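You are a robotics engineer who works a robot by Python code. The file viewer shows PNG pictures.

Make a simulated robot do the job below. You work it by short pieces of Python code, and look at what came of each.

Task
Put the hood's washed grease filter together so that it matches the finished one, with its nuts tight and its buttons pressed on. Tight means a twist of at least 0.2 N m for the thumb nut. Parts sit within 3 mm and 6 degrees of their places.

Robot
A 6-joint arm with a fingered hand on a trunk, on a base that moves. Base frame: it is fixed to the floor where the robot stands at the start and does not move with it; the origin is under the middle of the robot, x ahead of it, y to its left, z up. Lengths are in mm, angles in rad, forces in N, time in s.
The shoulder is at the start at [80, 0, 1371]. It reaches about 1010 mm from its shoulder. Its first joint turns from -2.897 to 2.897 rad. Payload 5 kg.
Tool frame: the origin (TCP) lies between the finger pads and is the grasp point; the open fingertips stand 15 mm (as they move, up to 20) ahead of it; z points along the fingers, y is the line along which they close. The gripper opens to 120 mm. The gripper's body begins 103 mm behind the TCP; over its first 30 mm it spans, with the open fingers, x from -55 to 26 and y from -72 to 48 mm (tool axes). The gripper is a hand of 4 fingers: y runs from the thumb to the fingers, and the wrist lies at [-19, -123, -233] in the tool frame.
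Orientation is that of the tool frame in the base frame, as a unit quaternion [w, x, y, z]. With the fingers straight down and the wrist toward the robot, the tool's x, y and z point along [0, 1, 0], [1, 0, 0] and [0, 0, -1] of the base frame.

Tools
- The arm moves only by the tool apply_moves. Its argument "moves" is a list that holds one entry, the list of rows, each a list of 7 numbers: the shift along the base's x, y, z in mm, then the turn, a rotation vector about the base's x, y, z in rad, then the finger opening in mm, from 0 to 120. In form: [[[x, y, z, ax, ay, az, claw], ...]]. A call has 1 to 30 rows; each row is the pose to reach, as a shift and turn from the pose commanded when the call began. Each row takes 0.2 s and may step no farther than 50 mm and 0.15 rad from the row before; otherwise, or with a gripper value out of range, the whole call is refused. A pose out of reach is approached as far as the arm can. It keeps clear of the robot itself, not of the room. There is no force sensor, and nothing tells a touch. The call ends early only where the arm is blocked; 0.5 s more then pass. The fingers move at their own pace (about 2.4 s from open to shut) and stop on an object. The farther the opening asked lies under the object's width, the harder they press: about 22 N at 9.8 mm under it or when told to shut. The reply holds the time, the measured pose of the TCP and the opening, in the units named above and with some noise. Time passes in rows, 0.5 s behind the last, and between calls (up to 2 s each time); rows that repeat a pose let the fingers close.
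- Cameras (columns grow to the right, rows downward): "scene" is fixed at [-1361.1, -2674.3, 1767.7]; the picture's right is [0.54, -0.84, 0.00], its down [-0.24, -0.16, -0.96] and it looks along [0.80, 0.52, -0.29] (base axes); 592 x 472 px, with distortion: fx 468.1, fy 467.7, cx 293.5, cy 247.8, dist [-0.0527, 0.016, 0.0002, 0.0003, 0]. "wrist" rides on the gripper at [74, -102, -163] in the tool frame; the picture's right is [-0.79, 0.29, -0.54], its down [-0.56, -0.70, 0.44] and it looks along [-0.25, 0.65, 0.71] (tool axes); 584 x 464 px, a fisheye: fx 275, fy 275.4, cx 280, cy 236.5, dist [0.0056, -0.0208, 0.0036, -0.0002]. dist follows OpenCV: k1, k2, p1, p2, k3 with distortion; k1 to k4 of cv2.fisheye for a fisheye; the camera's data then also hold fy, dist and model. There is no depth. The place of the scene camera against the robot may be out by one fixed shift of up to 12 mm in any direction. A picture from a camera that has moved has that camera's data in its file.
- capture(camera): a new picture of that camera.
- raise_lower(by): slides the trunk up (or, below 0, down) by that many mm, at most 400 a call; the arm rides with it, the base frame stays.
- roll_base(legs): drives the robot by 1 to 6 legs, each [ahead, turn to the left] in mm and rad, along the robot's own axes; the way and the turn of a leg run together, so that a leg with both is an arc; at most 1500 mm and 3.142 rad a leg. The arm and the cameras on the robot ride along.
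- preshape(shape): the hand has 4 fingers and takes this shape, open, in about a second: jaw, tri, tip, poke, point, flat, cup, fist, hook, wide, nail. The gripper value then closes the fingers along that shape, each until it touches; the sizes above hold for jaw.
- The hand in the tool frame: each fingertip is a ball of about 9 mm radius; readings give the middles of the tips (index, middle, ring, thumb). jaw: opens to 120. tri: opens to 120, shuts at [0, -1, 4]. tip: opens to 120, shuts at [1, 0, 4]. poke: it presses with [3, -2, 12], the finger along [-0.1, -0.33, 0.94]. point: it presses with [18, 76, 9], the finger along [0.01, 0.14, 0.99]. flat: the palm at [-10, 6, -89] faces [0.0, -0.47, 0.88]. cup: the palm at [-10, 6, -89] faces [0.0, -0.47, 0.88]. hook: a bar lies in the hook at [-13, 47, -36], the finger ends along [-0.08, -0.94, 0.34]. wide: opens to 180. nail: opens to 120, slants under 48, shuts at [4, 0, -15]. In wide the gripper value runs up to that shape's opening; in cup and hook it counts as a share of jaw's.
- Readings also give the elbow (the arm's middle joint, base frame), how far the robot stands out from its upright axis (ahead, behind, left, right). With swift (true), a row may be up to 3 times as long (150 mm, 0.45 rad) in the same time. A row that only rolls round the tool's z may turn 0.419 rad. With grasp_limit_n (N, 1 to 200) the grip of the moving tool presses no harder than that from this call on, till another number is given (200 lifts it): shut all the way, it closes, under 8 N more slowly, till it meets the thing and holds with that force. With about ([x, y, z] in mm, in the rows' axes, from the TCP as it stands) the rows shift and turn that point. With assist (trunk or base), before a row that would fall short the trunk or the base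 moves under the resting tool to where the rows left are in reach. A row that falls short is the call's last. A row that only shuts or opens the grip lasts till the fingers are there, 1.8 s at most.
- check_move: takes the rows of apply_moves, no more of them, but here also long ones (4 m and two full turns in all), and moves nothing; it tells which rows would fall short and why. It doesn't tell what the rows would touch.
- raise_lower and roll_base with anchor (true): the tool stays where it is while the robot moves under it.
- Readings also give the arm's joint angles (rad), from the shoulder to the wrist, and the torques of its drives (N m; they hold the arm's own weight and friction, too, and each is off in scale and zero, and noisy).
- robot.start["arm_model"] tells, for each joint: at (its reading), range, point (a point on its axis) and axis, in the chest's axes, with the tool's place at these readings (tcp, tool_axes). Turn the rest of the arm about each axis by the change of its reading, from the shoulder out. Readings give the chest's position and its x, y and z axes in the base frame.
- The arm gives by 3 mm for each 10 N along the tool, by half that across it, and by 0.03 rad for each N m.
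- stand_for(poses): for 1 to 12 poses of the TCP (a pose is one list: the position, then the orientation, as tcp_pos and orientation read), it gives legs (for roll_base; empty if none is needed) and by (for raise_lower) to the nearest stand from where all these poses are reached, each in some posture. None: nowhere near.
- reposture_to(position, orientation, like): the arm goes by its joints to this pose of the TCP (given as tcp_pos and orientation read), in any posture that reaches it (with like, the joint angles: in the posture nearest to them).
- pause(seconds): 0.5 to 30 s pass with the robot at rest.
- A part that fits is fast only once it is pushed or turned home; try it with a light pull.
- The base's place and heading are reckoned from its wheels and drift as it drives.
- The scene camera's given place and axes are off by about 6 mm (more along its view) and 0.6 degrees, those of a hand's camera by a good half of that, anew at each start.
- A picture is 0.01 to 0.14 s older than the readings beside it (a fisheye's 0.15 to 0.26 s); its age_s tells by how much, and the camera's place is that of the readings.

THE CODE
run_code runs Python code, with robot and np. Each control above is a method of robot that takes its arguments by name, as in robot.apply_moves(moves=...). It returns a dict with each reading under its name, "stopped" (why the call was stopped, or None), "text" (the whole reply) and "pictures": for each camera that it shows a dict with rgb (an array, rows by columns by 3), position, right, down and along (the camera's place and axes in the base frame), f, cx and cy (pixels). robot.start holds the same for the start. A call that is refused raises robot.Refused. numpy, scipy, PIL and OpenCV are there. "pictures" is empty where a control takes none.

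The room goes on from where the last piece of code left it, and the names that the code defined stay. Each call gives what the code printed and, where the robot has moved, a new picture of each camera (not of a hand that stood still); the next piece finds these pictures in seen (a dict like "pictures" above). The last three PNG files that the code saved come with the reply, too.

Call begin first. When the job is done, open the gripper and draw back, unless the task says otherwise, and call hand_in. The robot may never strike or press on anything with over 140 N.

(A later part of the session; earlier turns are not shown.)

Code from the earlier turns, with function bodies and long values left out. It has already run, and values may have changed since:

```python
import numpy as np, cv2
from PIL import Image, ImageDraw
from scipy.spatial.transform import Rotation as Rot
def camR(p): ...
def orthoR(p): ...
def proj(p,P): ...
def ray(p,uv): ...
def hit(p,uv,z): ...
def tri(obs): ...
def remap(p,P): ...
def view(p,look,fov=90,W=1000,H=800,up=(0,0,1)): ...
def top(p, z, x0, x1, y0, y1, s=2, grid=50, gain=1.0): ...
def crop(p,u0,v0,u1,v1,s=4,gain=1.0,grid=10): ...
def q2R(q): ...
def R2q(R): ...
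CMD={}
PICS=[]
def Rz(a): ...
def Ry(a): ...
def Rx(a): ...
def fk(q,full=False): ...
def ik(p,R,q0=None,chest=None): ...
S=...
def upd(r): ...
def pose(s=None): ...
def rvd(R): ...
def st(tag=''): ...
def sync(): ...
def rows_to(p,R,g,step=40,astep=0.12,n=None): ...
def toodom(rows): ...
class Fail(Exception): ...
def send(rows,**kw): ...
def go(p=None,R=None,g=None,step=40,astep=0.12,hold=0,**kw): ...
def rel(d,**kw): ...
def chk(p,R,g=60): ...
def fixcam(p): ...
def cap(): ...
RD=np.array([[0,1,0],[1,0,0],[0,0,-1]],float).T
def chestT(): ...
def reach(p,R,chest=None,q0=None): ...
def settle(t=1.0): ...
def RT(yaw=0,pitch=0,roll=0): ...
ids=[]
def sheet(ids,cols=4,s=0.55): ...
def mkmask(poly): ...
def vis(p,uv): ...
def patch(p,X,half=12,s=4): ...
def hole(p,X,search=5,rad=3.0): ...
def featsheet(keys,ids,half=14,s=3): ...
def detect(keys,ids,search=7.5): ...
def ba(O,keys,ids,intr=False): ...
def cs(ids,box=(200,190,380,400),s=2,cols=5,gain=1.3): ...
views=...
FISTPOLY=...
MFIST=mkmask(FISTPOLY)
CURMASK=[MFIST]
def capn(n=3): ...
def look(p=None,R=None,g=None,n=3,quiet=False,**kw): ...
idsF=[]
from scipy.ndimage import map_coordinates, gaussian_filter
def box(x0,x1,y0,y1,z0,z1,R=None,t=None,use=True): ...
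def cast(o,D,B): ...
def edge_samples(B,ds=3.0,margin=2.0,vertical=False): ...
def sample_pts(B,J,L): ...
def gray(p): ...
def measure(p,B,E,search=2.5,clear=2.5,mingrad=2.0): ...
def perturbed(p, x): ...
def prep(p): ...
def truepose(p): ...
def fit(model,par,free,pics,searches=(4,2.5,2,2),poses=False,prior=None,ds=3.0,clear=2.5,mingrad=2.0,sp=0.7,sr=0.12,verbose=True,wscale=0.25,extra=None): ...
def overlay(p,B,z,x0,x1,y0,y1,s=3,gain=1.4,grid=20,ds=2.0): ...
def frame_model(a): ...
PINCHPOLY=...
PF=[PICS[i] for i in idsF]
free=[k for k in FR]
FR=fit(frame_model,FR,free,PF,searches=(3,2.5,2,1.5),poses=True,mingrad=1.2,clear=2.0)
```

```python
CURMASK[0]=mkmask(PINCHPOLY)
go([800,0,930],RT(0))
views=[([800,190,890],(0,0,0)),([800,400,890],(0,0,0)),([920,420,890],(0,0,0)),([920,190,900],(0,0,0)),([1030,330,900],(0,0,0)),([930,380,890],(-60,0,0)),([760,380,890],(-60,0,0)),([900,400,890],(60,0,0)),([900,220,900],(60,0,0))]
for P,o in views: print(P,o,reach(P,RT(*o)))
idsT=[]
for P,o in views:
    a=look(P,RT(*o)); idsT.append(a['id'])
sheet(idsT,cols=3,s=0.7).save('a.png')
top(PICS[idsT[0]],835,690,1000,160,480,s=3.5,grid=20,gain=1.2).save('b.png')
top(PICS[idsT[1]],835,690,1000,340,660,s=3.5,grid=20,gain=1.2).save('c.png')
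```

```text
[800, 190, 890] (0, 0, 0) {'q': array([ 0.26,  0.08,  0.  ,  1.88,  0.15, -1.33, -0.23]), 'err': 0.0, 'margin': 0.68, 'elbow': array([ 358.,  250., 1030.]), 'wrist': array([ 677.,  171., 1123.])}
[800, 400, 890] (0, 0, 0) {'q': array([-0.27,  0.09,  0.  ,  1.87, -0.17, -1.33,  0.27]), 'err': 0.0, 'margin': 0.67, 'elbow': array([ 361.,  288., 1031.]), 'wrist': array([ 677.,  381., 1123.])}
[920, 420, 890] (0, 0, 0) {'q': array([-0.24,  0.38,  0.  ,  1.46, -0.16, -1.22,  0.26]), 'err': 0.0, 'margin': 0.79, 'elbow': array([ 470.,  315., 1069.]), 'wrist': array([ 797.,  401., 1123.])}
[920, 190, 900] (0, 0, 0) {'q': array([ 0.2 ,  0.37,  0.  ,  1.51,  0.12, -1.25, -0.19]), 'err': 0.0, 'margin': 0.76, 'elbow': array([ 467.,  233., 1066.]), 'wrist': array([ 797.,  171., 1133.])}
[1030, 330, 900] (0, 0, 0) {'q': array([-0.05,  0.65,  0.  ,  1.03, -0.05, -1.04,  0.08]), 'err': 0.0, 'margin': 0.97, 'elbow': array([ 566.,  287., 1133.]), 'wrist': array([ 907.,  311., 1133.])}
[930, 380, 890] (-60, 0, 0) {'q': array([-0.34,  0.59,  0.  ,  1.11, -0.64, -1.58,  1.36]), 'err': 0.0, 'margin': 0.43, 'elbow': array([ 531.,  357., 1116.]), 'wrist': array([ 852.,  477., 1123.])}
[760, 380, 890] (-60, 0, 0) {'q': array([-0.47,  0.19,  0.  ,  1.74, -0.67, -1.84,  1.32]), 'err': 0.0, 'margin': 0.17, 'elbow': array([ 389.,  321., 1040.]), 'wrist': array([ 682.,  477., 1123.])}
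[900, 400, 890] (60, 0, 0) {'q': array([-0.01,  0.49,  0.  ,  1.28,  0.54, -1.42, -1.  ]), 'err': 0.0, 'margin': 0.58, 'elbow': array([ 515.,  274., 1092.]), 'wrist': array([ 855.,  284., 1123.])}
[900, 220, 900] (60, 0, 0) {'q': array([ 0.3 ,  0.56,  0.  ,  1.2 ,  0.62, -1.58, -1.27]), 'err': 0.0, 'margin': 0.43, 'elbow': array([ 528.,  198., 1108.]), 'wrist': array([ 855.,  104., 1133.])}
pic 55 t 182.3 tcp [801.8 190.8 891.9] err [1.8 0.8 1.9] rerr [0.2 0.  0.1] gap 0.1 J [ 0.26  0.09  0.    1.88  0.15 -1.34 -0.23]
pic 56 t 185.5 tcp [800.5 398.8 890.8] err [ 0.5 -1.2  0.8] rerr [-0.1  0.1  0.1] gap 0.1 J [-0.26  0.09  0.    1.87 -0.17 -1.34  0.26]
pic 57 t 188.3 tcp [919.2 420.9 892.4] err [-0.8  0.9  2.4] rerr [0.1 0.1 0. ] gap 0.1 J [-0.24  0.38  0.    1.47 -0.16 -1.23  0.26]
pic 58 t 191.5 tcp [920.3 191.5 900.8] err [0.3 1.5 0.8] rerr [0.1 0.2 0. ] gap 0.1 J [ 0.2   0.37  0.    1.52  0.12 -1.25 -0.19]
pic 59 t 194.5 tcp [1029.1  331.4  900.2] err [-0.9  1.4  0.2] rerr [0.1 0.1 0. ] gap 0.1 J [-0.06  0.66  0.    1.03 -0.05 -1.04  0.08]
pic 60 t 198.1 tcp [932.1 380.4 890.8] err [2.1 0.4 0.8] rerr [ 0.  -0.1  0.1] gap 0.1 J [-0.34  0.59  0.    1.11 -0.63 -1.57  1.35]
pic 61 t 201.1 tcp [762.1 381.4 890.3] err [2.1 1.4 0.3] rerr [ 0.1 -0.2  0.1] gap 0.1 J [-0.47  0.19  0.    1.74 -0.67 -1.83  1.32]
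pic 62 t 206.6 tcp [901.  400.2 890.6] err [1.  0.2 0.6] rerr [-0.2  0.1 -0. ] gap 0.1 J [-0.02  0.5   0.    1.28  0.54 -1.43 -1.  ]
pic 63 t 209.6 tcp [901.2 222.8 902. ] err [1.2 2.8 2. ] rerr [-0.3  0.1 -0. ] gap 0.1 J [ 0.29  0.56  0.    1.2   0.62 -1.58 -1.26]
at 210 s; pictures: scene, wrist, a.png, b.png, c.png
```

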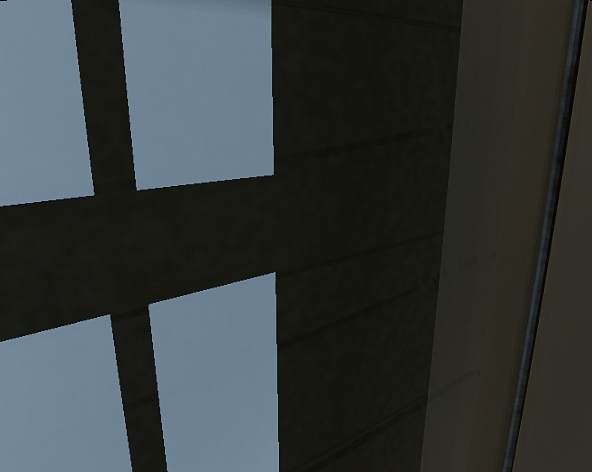

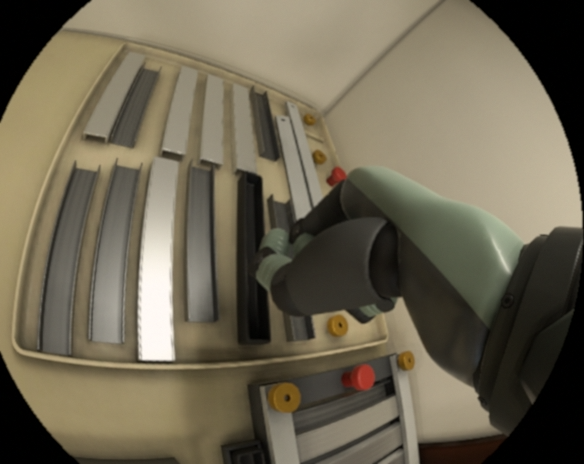

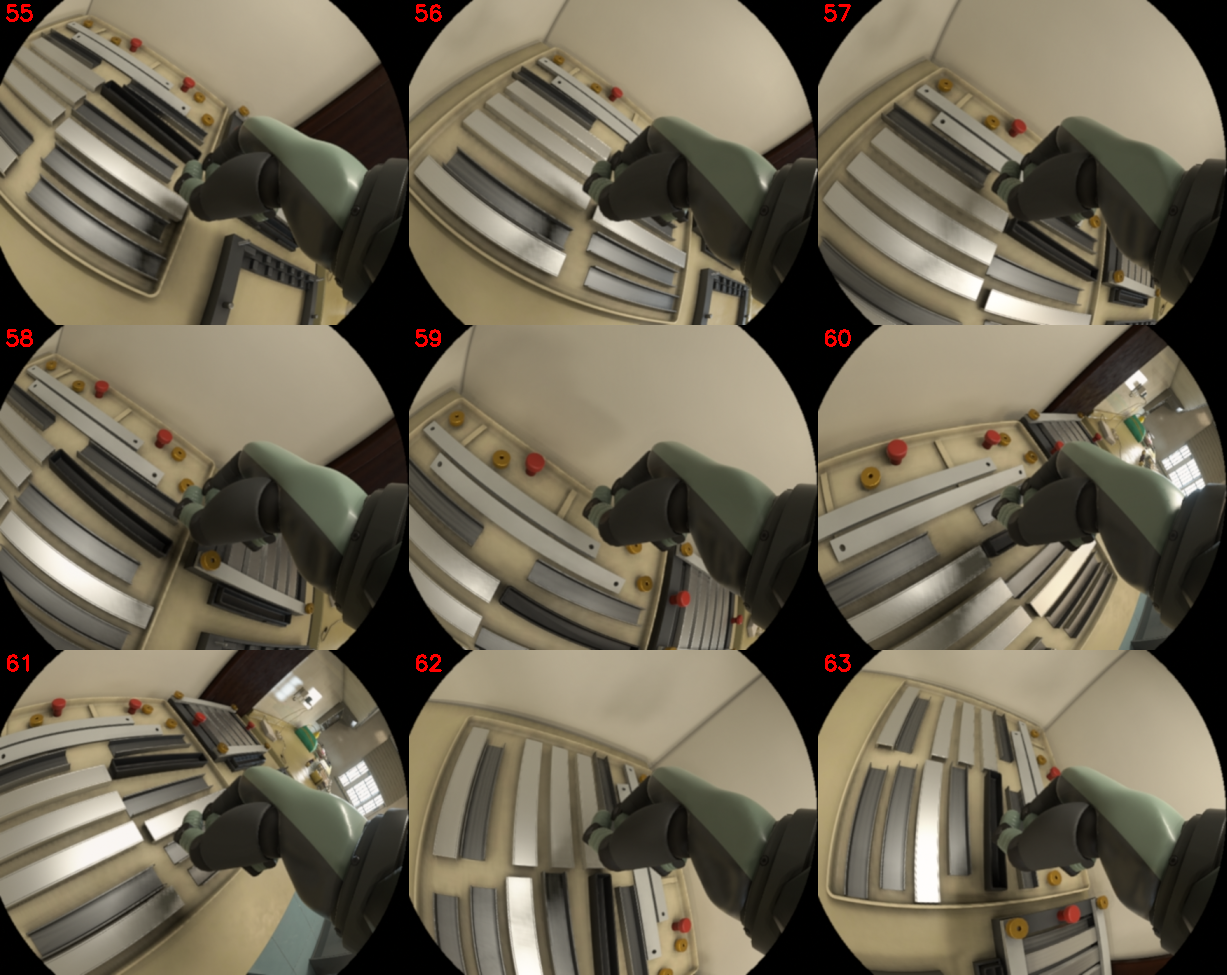

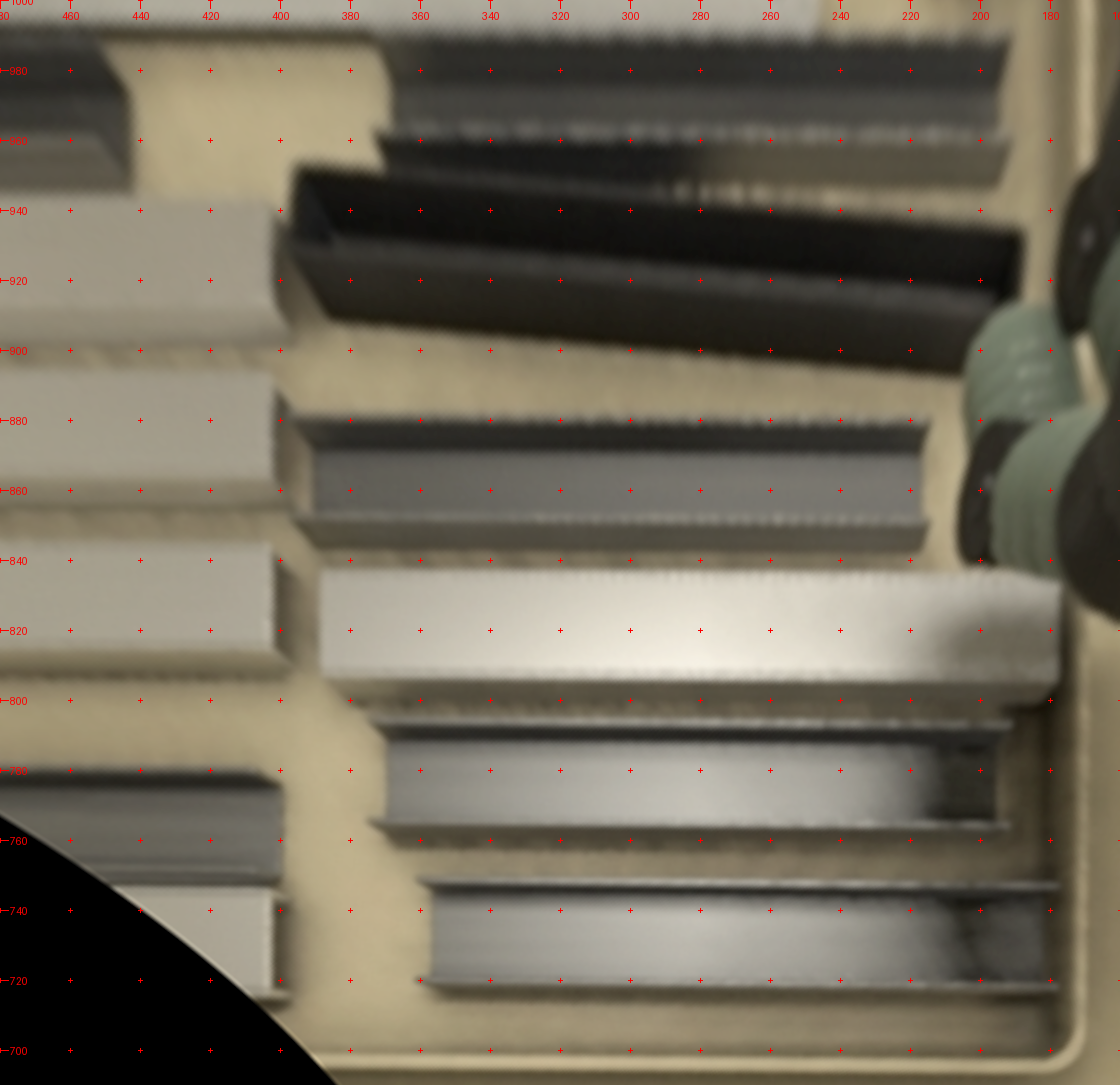

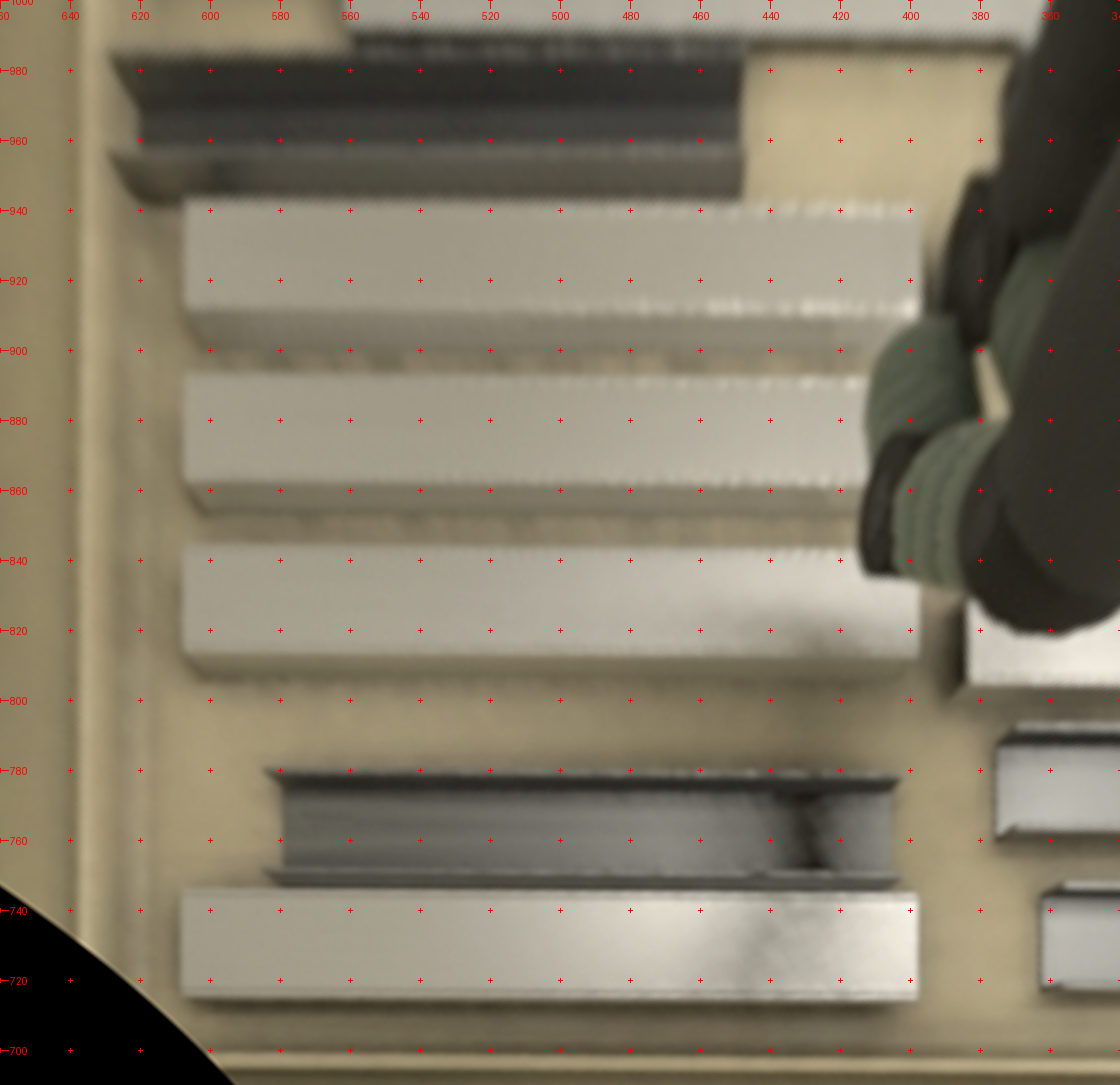

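```python
open('/workdir/h6.py','w').write('''
def part_boxes(kind,D,R,t,use=True):
    B=[]
    def bx(*v): B.append(box(*v,R=R,t=t,use=use))
    if kind=='L':
        w,l,h,th=D['Lw']/2,D['Ll']/2,D['Lh'],D['th']
        bx(-w,w,-l,l,0,th); bx(-w,-w+th,-l,l,0,h); bx(w-th,w,-l,l,0,h)
    elif kind=='U':
        w,l,h,th=D['Uw']/2,D['Ul']/2,D['Uh'],D['th']
        bx(-w,w,-l,l,h-th,h); bx(-w,-w+th,-l,l,0,h); bx(w-th,w,-l,l,0,h)
    elif kind=='G':
        w,l,h,th=D['Gw']/2,D['Gl']/2,D['Gh'],D['Gt']
        bx(-w,w,-l,l,0,th); bx(-w,-w+th,-l,l,0,h); bx(w-th,w,-l,l,0,h); bx(-w,w,-l,-l+th,0,h); bx(-w,w,l-th,l,0,h)
    elif kind=='R':
        w,l,h=D['Rw']/2,D['Rl']/2,D['Rh']; bx(-w,w,-l,l,0,h)
    return B
def ppose(a,n):
    return Rz(a[n+'a'])@Rx(a.get(n+'rx',0))@Ry(a.get(n+'ry',0)),np.array([a[n+'x'],a[n+'y'],a.get(n+'z',a['zt'])])
def tray_model(a):
    B=[]
    for n in INTRAY: B+=part_boxes(n[0],a,*ppose(a,n))
    R=Rz(a['Ta']); t=np.array([a['Tx'],a['Ty'],a['zt']]); hx,hy,th=a['Thx'],a['Thy'],a['Tt']
    for s in(-1,1):
        B.append(box(s*hx,s*(hx-th),-hy+15,hy-15,0,a['Th'],R,t,use=False)); B.append(box(-hx+15,hx-15,s*hy,s*(hy-th),0,a['Th'],R,t,use=False))
    return B
''')
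exec(open('/workdir/h6.py').read())
TR=dict(zt=825,Lw=30,Ll=176,Lh=13,th=1.5,Uw=30,Ul=206,Uh=13,Gw=22,Gl=202,Gh=18,Gt=2,Rw=24,Rl=316,Rh=5,Tx=908,Ty=403,Ta=0,Thx=213,Thy=234,Tt=3,Th=14)
for n,(x,y,a) in dict(L1=(732,269,0),L2=(777,283,0),L3=(862.5,304,0),L4=(968,281,0),L5=(764,492,0),L6=(965,534,0),U1=(820,284,0),U2=(730,502,0),U3=(827,502,0),U4=(875,502,0),U5=(922.5,502,0),G1=(918,289,-5),RA=(1035,461,-0.4),RB=(1004.3,403.5,-0.5)).items():
    TR[n+'x'],TR[n+'y'],TR[n+'a']=x,y,a
TR.update(RAz=835,RBz=831.5,RAry=0,RBry=0)
INTRAY=['L1','L2','L3','L4','L5','L6','U1','U2','U3','U4','U5','G1','RA','RB']
PT=[PICS[i] for i in idsT+ids]
for p in PT: prep(p)
pk=[n+c for n in INTRAY for c in 'xya']
TR=fit(tray_model,TR,pk+['zt'],PT[:9],searches=(4,3),ds=5,verbose=False)
TR=fit(tray_model,TR,pk+['zt','Lw','Ll','Lh','Uw','Ul','Uh','Gw','Gl','Gh','Rw','Rl','Rh','RAz','RBz','RAry','RBry'],PT,searches=(3,2.5,2,1.5),poses=True,ds=5,clear=2.0)
overlay(PICS[55],tray_model(TR),835,690,1060,160,480,s=3.2).save('a.png')
overlay(PICS[60],tray_model(TR),835,860,1130,220,640,s=3.2).save('b.png')
overlay(PICS[63],tray_model(TR),835,690,1060,160,640,s=2.8).save('c.png')
```

```text
n [1295, 1147, 1190, 1188, 799, 913, 1261, 990, 1209, 1277, 882, 725, 1248, 1265, 759, 1027, 792, 1524, 1200, 861, 1115] mad 0.18 L1x=731.1(0.2) L1y=269.1(0.3) L1a=-0.7(0.1) L2x=778.2(0.2) L2y=282.6(0.3) L2a=-0.4(0.1) L3x=862.8(0.2) L3y=304.0(0.3) L3a=-0.1(0.1) L4x=966.4(0.3) L4y=281.5(0.4) L4a=-0.5(0.1) L5x=762.8(0.2) L5y=493.4(0.4) L5a=-0.4(0.1) L6x=957.7(0.4) L6y=536.7(0.5) L6a=-3.8(0.2) U1x=817.1(0.2) U1y=282.0(0.2) U1a=-0.2(0.0) U2x=729.6(0.2) U2y=503.0(0.4) U2a=-0.4(0.1) U3x=825.6(0.2) U3y=502.3(0.3) U3a=-0.4(0.0) U4x=873.6(0.2) U4y=502.1(0.3) U4a=-0.4(0.0) U5x=921.7(0.2) U5y=501.8(0.3) U5a=-0.4(0.1) G1x=916.9(0.3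) G1y=290.9(0.4) G1a=-4.9(0.1) RAx=1034.5(0.4) RAy=461.0(0.3) RAa=-0.4(0.0) RBx=1004.0(0.3) RBy=403.8(0.2) RBa=-0.6(0.0) zt=827.4(0.4) Lw=27.5(0.2) Ll=179.3(0.4) Lh=29.3(1.9) Uw=30.2(0.1) Ul=206.6(0.3) Uh=11.8(0.2) Gw=25.4(0.2) Gl=198.9(0.8) Gh=19.0(0.4) Rw=23.9(0.1) Rl=316.3(0.5) Rh=0.0(0.1) RAz=840.5(0.5) RBz=837.1(0.4) RAry=-0.7(0.3) RBry=-19.3(0.6)
at 210 s; pictures: a.png, b.png, c.png
```

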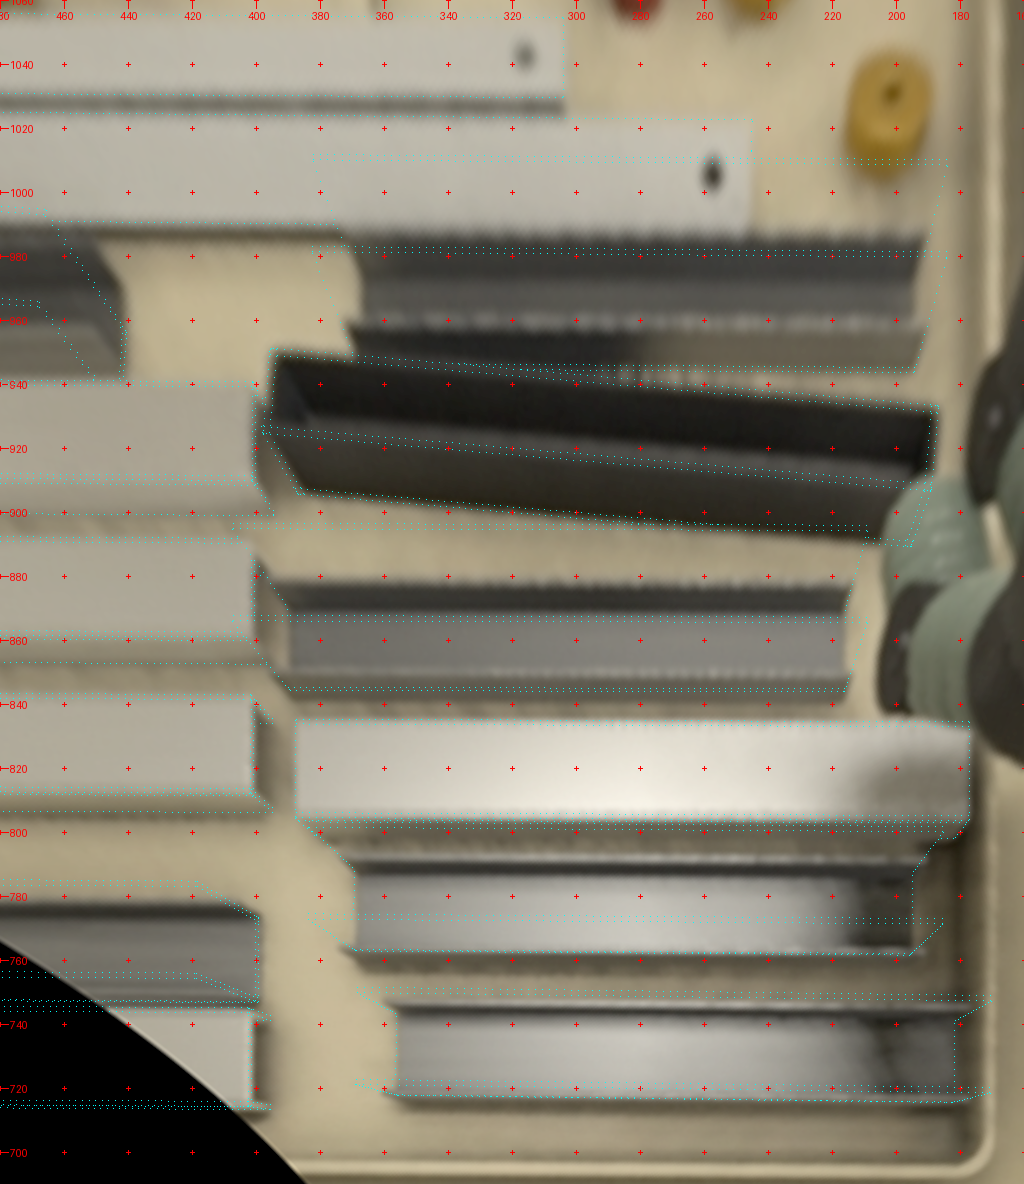

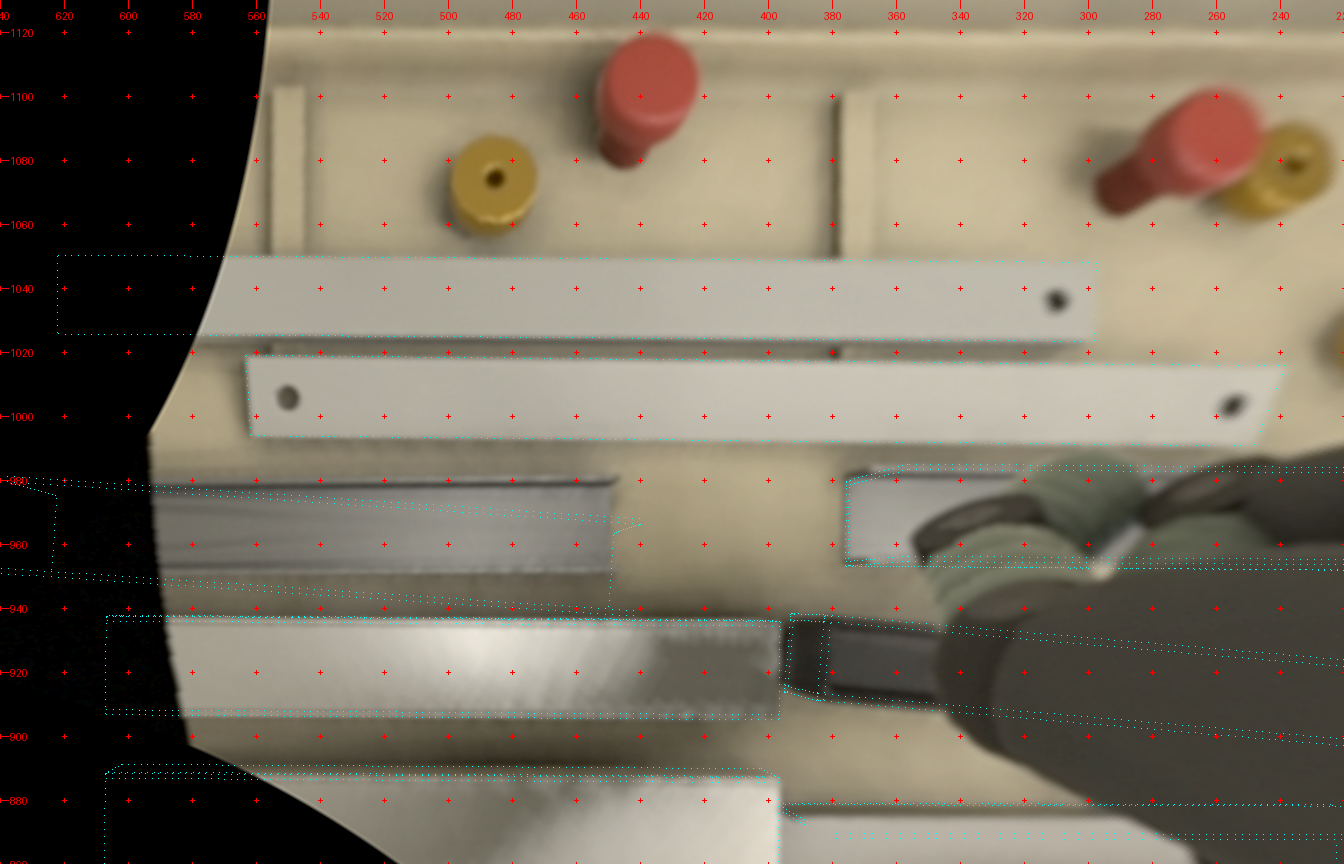

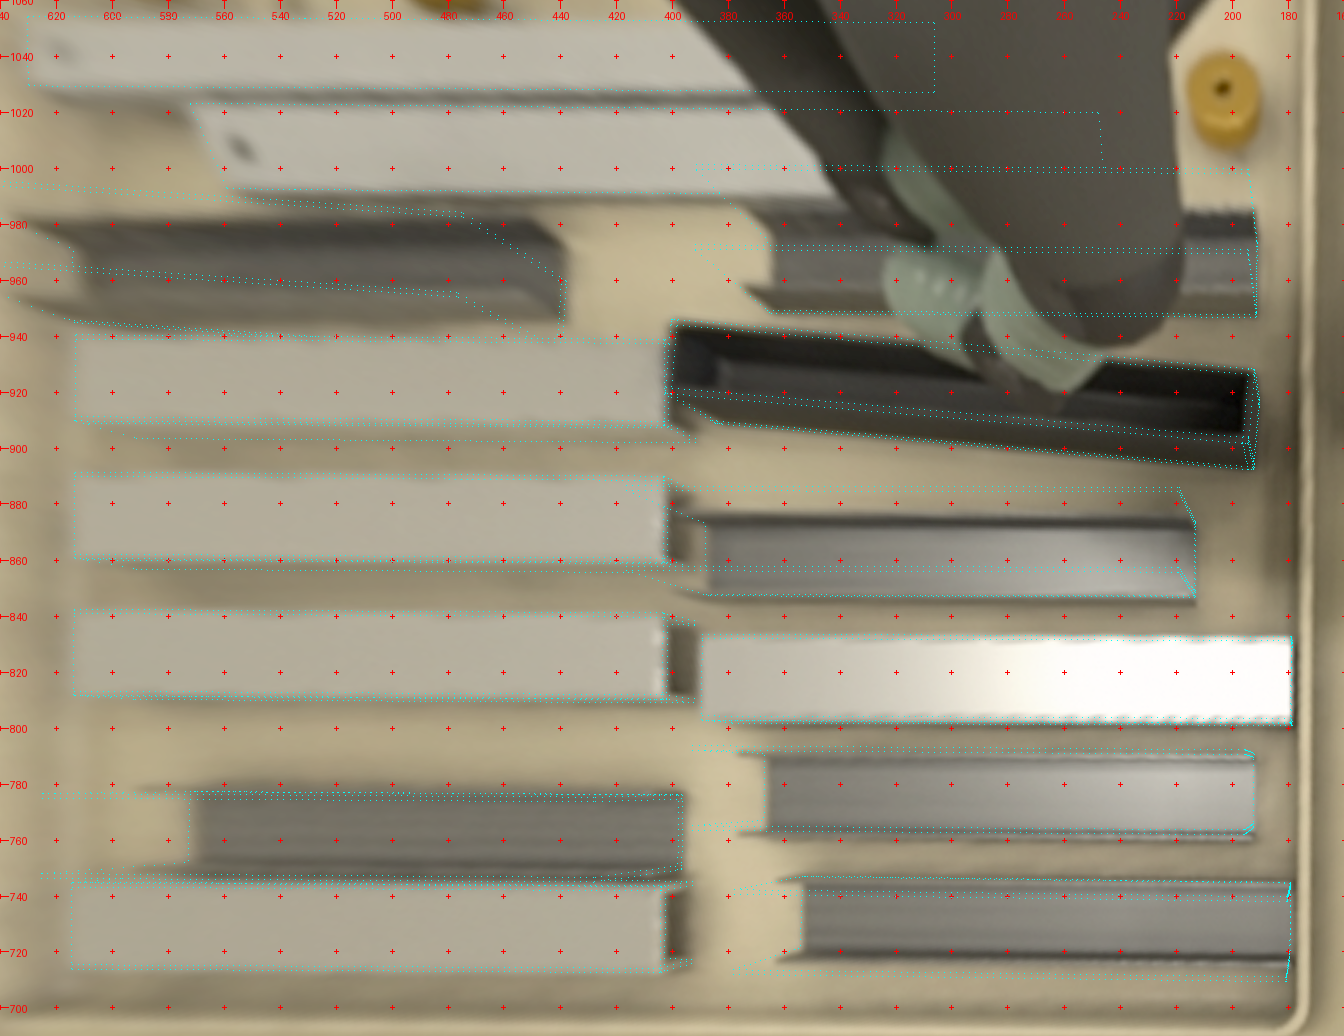

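```python
TR.update(th=0.001,Lh=12,Lw=29,Ll=178,L6x=964.5,L6a=-0.4,L6y=535,Gt=0.001,Gw=23,Gh=18,Rh=4,RAz=836.3,RBz=833.3,zt=827)
TR=fit(tray_model,TR,pk+['zt','Lw','Ll','Lh','Uw','Ul','Uh','Gw','Gl','Gh','Rw','Rl','Rh','RAz','RBz','RAry','RBry'],PT,searches=(2.5,2,2,1.5),poses=True,ds=5,clear=2.0,prior=dict(Lh=1,Rh=1))
overlay(PICS[55],tray_model(TR),835,690,1060,160,480,s=3.2).save('a.png')
overlay(PICS[59],tray_model(TR),835,880,1130,220,640,s=3.2).save('b.png')
crop(PICS[54],70,0,330,130,s=5,grid=0).save('c.png')
```

```text
n [3215, 2683, 3001, 2341, 929, 2329, 2823, 2578, 2751, 2678, 1969, 1601, 3014, 3099, 2013, 2563, 1980, 3009, 2758, 2188, 2353] mad 0.29 L1x=731.6(0.2) L1y=269.3(0.3) L1a=-1.3(0.1) L2x=777.6(0.2) L2y=282.7(0.2) L2a=-0.2(0.1) L3x=863.4(0.2) L3y=303.9(0.2) L3a=-0.0(0.1) L4x=966.7(0.3) L4y=281.5(0.2) L4a=-0.4(0.0) L5x=762.4(0.2) L5y=493.1(0.3) L5a=-0.7(0.1) L6x=963.7(0.3) L6y=536.2(0.3) L6a=0.4(0.1) U1x=817.1(0.2) U1y=282.0(0.2) U1a=-0.2(0.0) U2x=729.7(0.2) U2y=502.8(0.3) U2a=-0.3(0.1) U3x=825.6(0.2) U3y=502.2(0.3) U3a=-0.4(0.0) U4x=873.7(0.2) U4y=502.0(0.3) U4a=-0.4(0.0) U5x=921.8(0.2) U5y=501.7(0.3) U5a=-0.5(0.0) G1x=915.9(0.2) G1y=290.8(0.2) G1a=-4.9(0.0) RAx=1033.9(0.5) RAy=460.8(0.5) RAa=-0.4(0.1) RBx=1004.9(0.5) RBy=403.7(0.3) RBa=-0.6(0.0) zt=828.0(0.4) Lw=28.5(0.0) Ll=179.9(0.3) Lh=11.4(0.1) Uw=30.2(0.0) Ul=206.7(0.3) Uh=11.1(0.1) Gw=23.9(0.1) Gl=197.1(0.4) Gh=20.3(0.1) Rw=23.8(0.1) Rl=315.4(0.6) Rh=3.9(1.0) RAz=837.5(1.2) RBz=834.2(1.0) RAry=-0.6(3.4) RBry=-21.0(1.8)
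at 210 s; pictures: a.png, b.png, c.png
```

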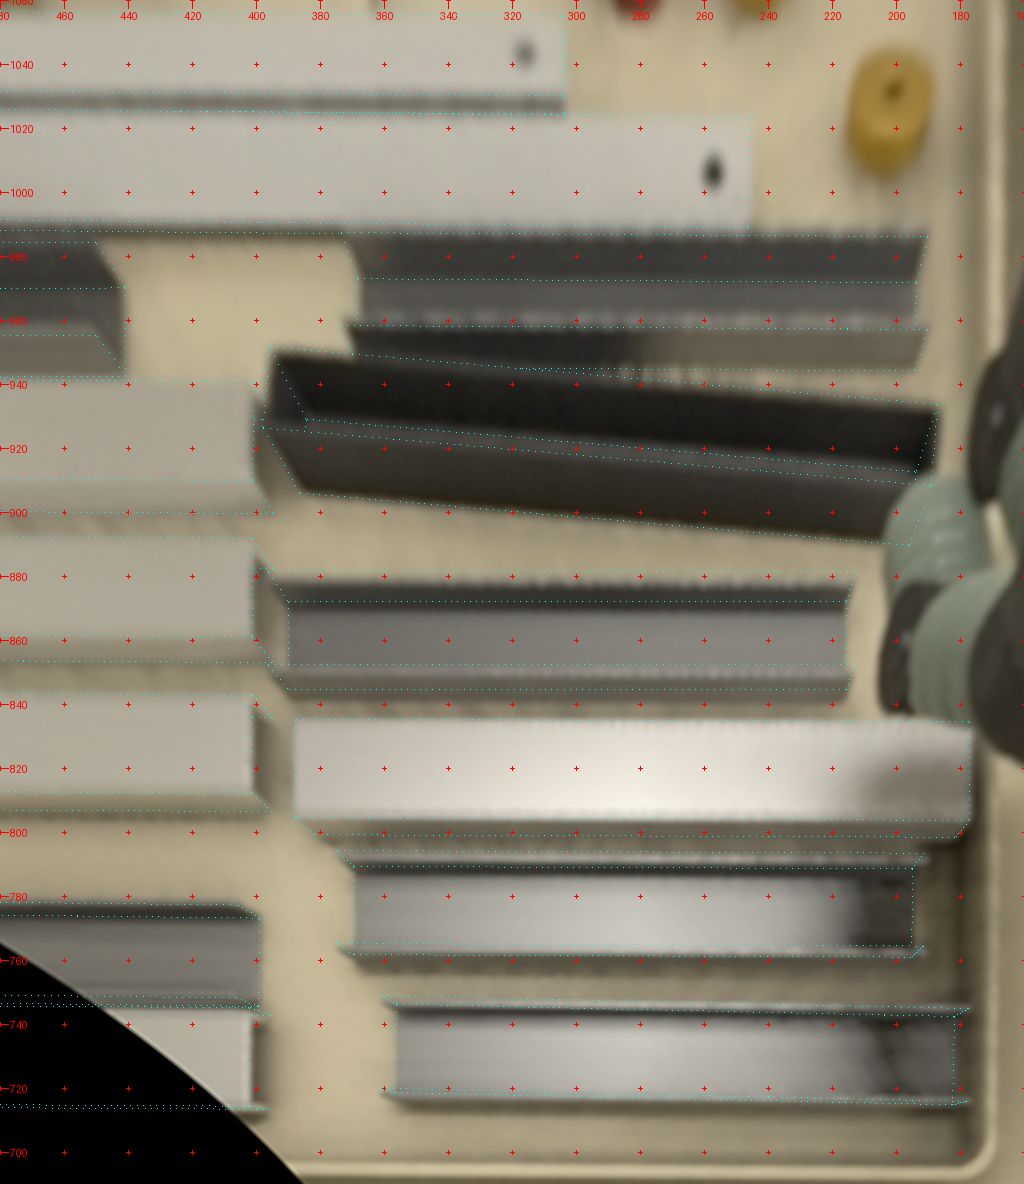

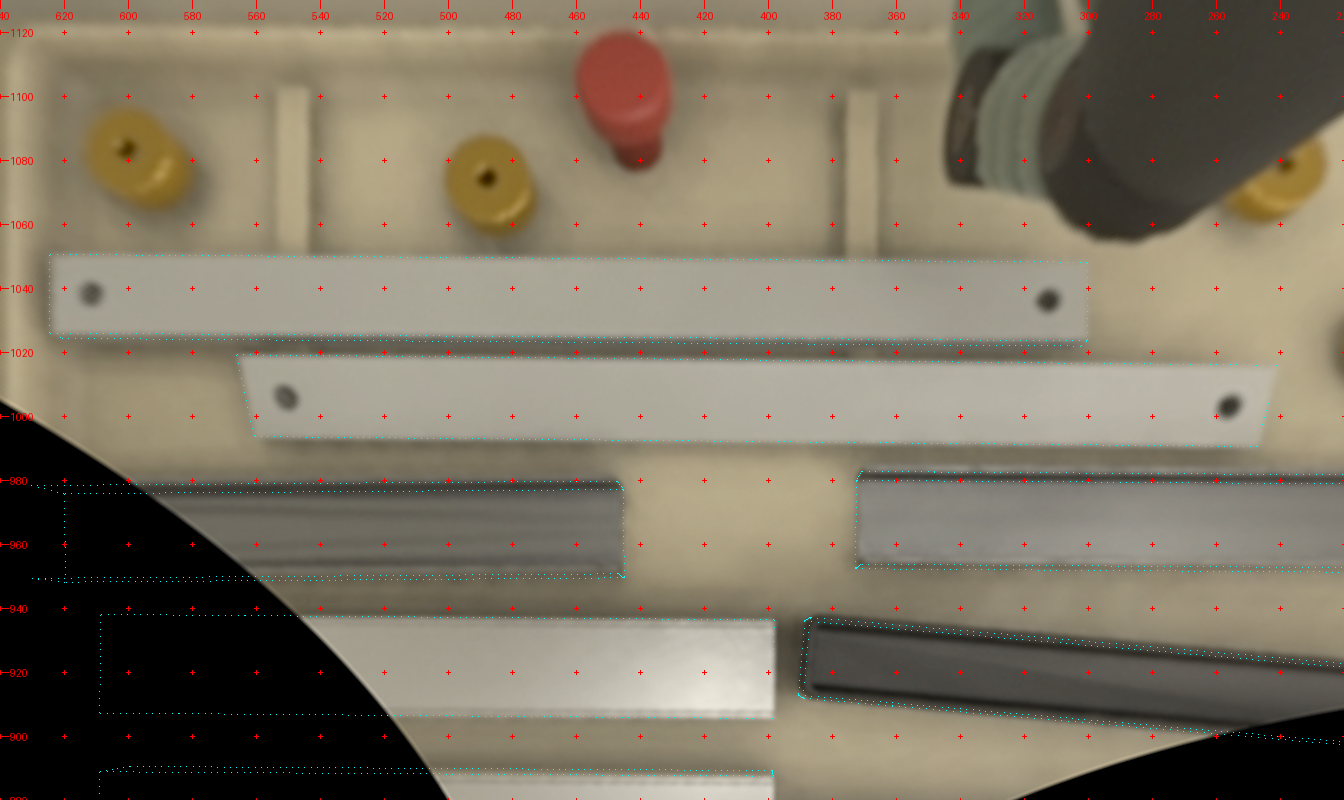

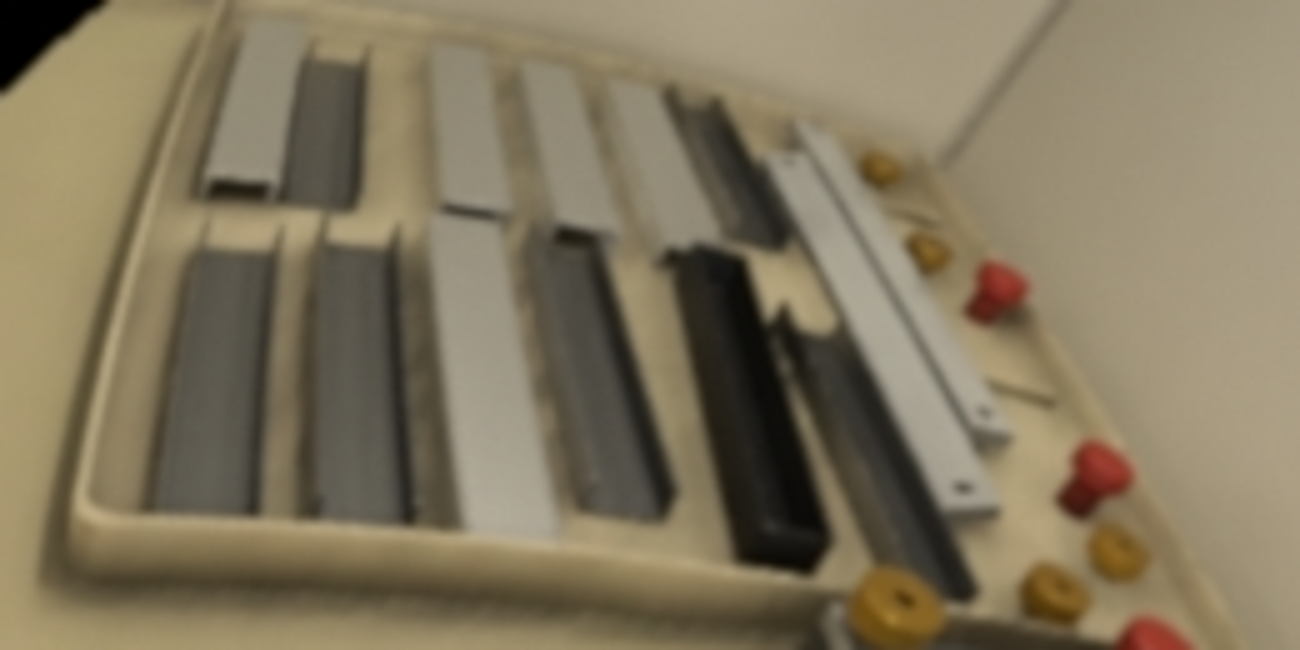

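```python
go([800,260,930],RD); go([620,300,900],RD)
r=upd(robot.preshape(shape='tri')); CMD['g']=S['finger_gap']; print(S['finger_gap'])
go(g=30,hold=2)
go([620,300,845],RD,step=20); settle(1); st()
for z in (842,840,838,837,836,835,834,833,832):
    go([620,300,z]); settle(0.5); p,R=pose(); print(z,(p-CMD['p']).round(1),rvd(R@CMD['R'].T).round(1),S['finger_gap'],[S['fingertips'][i] for i in (0,1,3)],S['joint torques'])
a=cap()
go([620,300,860]); settle(0.5); st()
```

```text
!!! time: 213.3
tcp_pos: [714.3, 50.2, 905.7]
orientation: [0.001, 0.821, 0.571, 0.001]
finger_gap: 0.1
shape: fist
fingertips: [[6.5, -6.9, -67.9], [-12.3, -8.4, -67.3], [-33.3, -10.9, -74.0], [25.0, 20.1, -23.4]]
joint angles: [-0.014, -0.302, 0.0, 2.302, -0.017, -1.353, 0.03]
joint torques: [1.28, 4.46, 1.27, 8.17, 0.12, 0.74, 0.35]
elbow: [284.5, 177.3, 1030.9]
out of reach, approached as far as the arm can: row 5 (row 5: the arm would meet the robot's body; short by 31.0 mm and 0.0 rad)
joints allow a turn about the tool's z of: [0.0, -1.396]
trunk travel left (down, up): [-710.0, 130.0]
robot x, y, heading: [290.4, 175.9, -0.339]
stands out: [496.0, 296.0, 338.0, 338.0]
chest position: [286.9, 177.2, 1432.6]
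chest axes: [[0.9432, -0.3322, 0.0003], [0.3322, 0.9432, -0.0001], [-0.0003, 0.0002, 1.0]]
Traceback (most recent call last):
  File "code31", line 2, in <module>
    go([800,260,930],RD); go([620,300,900],RD)
                          ~~^^^^^^^^^^^^^^^^^^
Fail
at 213 s; pictures: scene, wrist
```

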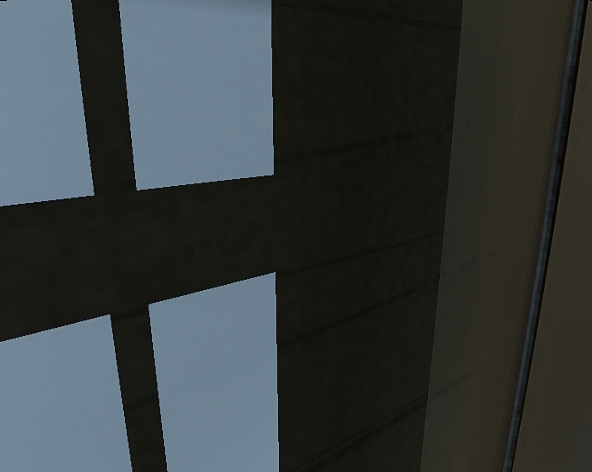

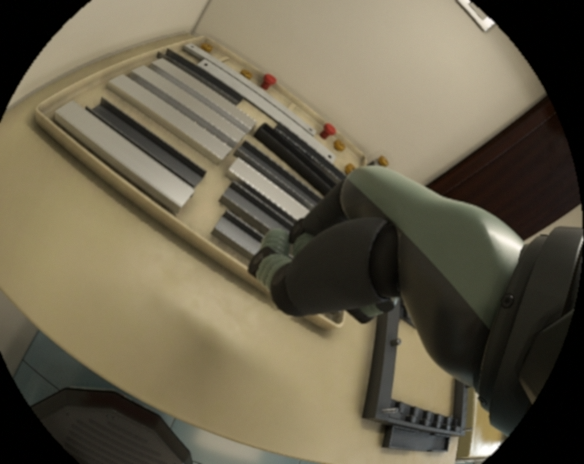

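```python
go([716,150,930],RD)
r=upd(robot.preshape(shape='tri')); CMD['g']=S['finger_gap']; print(S['finger_gap'])
go(g=30,hold=2)
RP=RT(-89.5)
go([716,-70,920],RP); go([716,-70,846],RP,step=20); settle(1); st()
for z in (842,840,838,837,836,835,834,833,832):
    go([716,-70,z]); settle(0.5); p,R=pose(); print(z,(p-CMD['p']).round(1),rvd(R@CMD['R'].T).round(1),S['finger_gap'],[S['fingertips'][i] for i in (0,1,3)],S['joint torques'])
a=cap()
go([716,-70,860]); settle(0.5); st()
Image.fromarray(a['rgb']).resize((1168,928),Image.BICUBIC).save('a.png')
```

```text
111.7
 t 223.7 tcp [712.8 -67.7 847.1] err [-3.2  2.3  1.1] rerr [ 0.1  0.  -0.1] gap 29.5 J [ 0.5   0.2   0.    1.6  -0.56 -1.48  1.04]
842 [-2.9 -0.4  2.8] [ 0.1  0.  -0.1] 29.5 [[11.4, 24.2, 5.3], [-11.0, 23.9, 5.1], [0.1, -24.9, 3.9]] [0.67, 16.08, 0.72, 8.75, -1.08, 0.34, 0.37]
840 [-1.9 -0.3  1.9] [ 0.1  0.  -0.1] 29.5 [[11.4, 24.2, 5.3], [-11.0, 23.9, 5.1], [0.1, -24.9, 3.9]] [0.26, 15.97, -0.17, 7.41, -1.14, 0.31, 0.28]
838 [-2.6 -0.3  0.5] [ 0.1  0.  -0.1] 29.5 [[11.4, 24.2, 5.3], [-11.0, 23.9, 5.1], [0.1, -24.9, 3.9]] [0.35, 14.69, 0.14, 8.47, -1.16, 0.33, 0.37]
837 [-2.3 -0.2  0.2] [ 0.1  0.  -0.1] 29.5 [[11.4, 24.2, 5.3], [-11.0, 23.9, 5.1], [0.1, -24.9, 3.9]] [0.68, 15.05, 0.67, 8.32, -1.03, 0.4, 0.41]
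836 [-2.3 -0.2  1.2] [ 0.1  0.  -0.1] 29.5 [[11.4, 24.2, 5.3], [-11.0, 23.9, 5.1], [0.1, -24.9, 3.9]] [1.11, 15.22, 0.51, 7.78, -0.97, 0.32, 0.49]
835 [-1.7  0.6  1. ] [ 0.1  0.  -0.1] 29.5 [[11.4, 24.2, 5.3], [-11.0, 23.9, 5.1], [0.1, -24.9, 3.9]] [1.1, 14.94, 0.44, 7.37, -1.09, 0.45, 0.43]
834 [-1.7 -1.1  1.6] [ 0.2  0.  -0.1] 29.5 [[11.4, 24.2, 5.3], [-11.0, 23.9, 5.1], [0.1, -24.9, 3.9]] [0.71, 15.18, 0.41, 7.74, -1.08, 0.3, 0.4]
833 [-1.6 -1.3  2.4] [ 0.2  0.  -0. ] 29.7 [[11.6, 23.0, 5.4], [-11.0, 23.9, 5.1], [0.1, -24.9, 3.9]] [0.66, 13.35, 1.19, 6.73, -0.92, 0.26, 0.42]
832 [-1.3 -1.4  3.3] [ 0.2  0.  -0. ] 30.5 [[11.2, 23.5, 4.4], [-11.0, 23.9, 5.1], [-0.1, -25.3, 2.9]] [1.23, 13.03, 0.26, 6.42, -0.67, -0.01, 0.32]
 t 233.3 tcp [714.7 -70.3 861.6] err [-1.3 -0.3  1.6] rerr [ 0.1  0.1 -0. ] gap 31.1 J [ 0.5   0.21  0.    1.63 -0.56 -1.51  1.01]
at 233 s; pictures: scene, wrist, a.png
```

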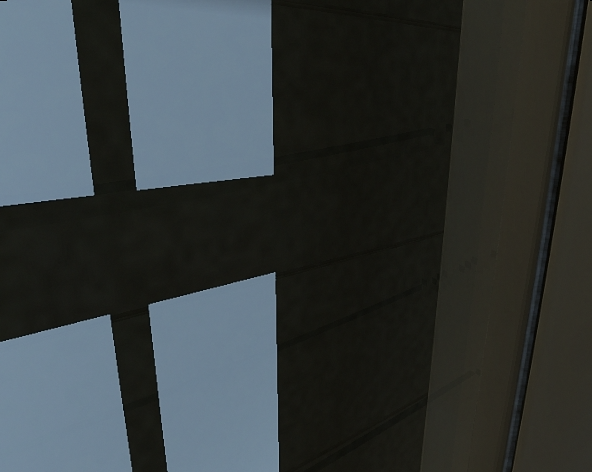

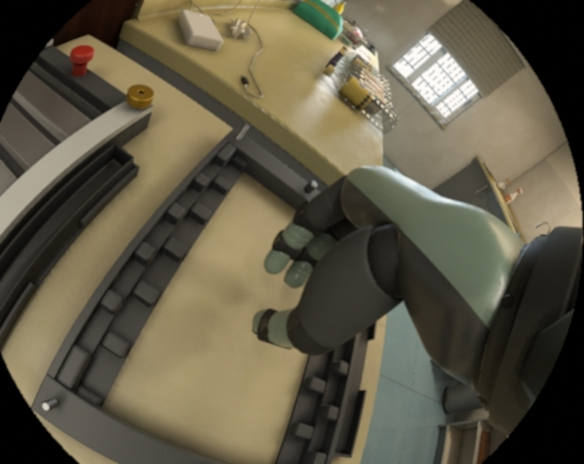

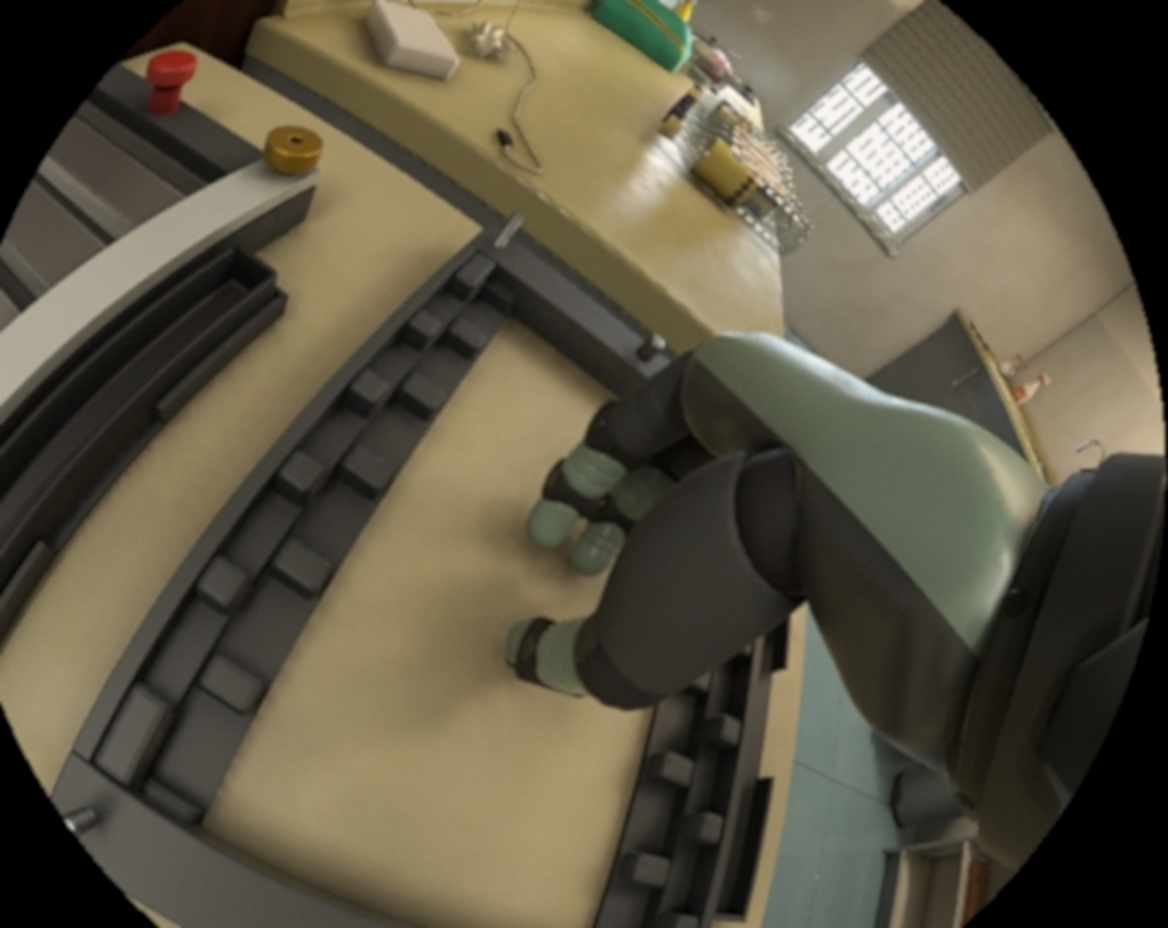

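```python
aT=a
def front(p,x,y0,y1,z0,z1,s=6,gain=1.4,grid=10,axis='x'):
    ys=y1-np.arange(int((y1-y0)*s))/s; zs=z1-np.arange(int((z1-z0)*s))/s
    Y,Z=np.meshgrid(ys,zs); P=np.stack([np.full_like(Y,x),Y,Z] if axis=='x' else [Y,np.full_like(Y,x),Z],-1)
    a=remap(p,P); a=np.clip(255*(a/255.)**(1/gain),0,255).astype(np.uint8); im=Image.fromarray(a); dr=ImageDraw.Draw(im)
    for z in np.arange(np.ceil(z0/grid)*grid,z1,grid):
        v=(z1-z)*s; dr.text((2,v-5),str(int(z)),fill=(255,0,0))
        for y in np.arange(np.ceil(y0/grid)*grid,y1,grid):
            u=(y1-y)*s; dr.line([u-2,v,u+2,v],fill=(255,0,0))
    for y in np.arange(np.ceil(y0/grid)*grid,y1,grid): dr.text(((y1-y)*s-8,2),str(int(y)),fill=(255,0,0))
    return im
def vcat(ims):
    W=max(i.width for i in ims); o=Image.new('RGB',(W,sum(i.height+3 for i in ims))); y=0
    for i in ims: o.paste(i,(0,y)); y+=i.height+3
    return o
def hcat(ims):
    H=max(i.height for i in ims); o=Image.new('RGB',(sum(i.width+3 for i in ims),H)); x=0
    for i in ims: o.paste(i,(x,0)); x+=i.width+3
    return o
prep(aT)
vcat([top(PICS[i],840,845,945,-190,170,s=3.6,grid=20,gain=1.8) for i in (50,52,48)]).save('a.png')
vcat([front(PICS[i],901,-190,170,810,890,s=3.6,gain=1.6) for i in (46,47,45)]).save('b.png')
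hcat([crop(aT,60,10,180,150,s=6,gain=1.3),crop(PICS[47],200,60,310,170,s=6,gain=1.3)]).save('c.png')
```

```text
at 233 s; pictures: a.png, b.png, c.png
```

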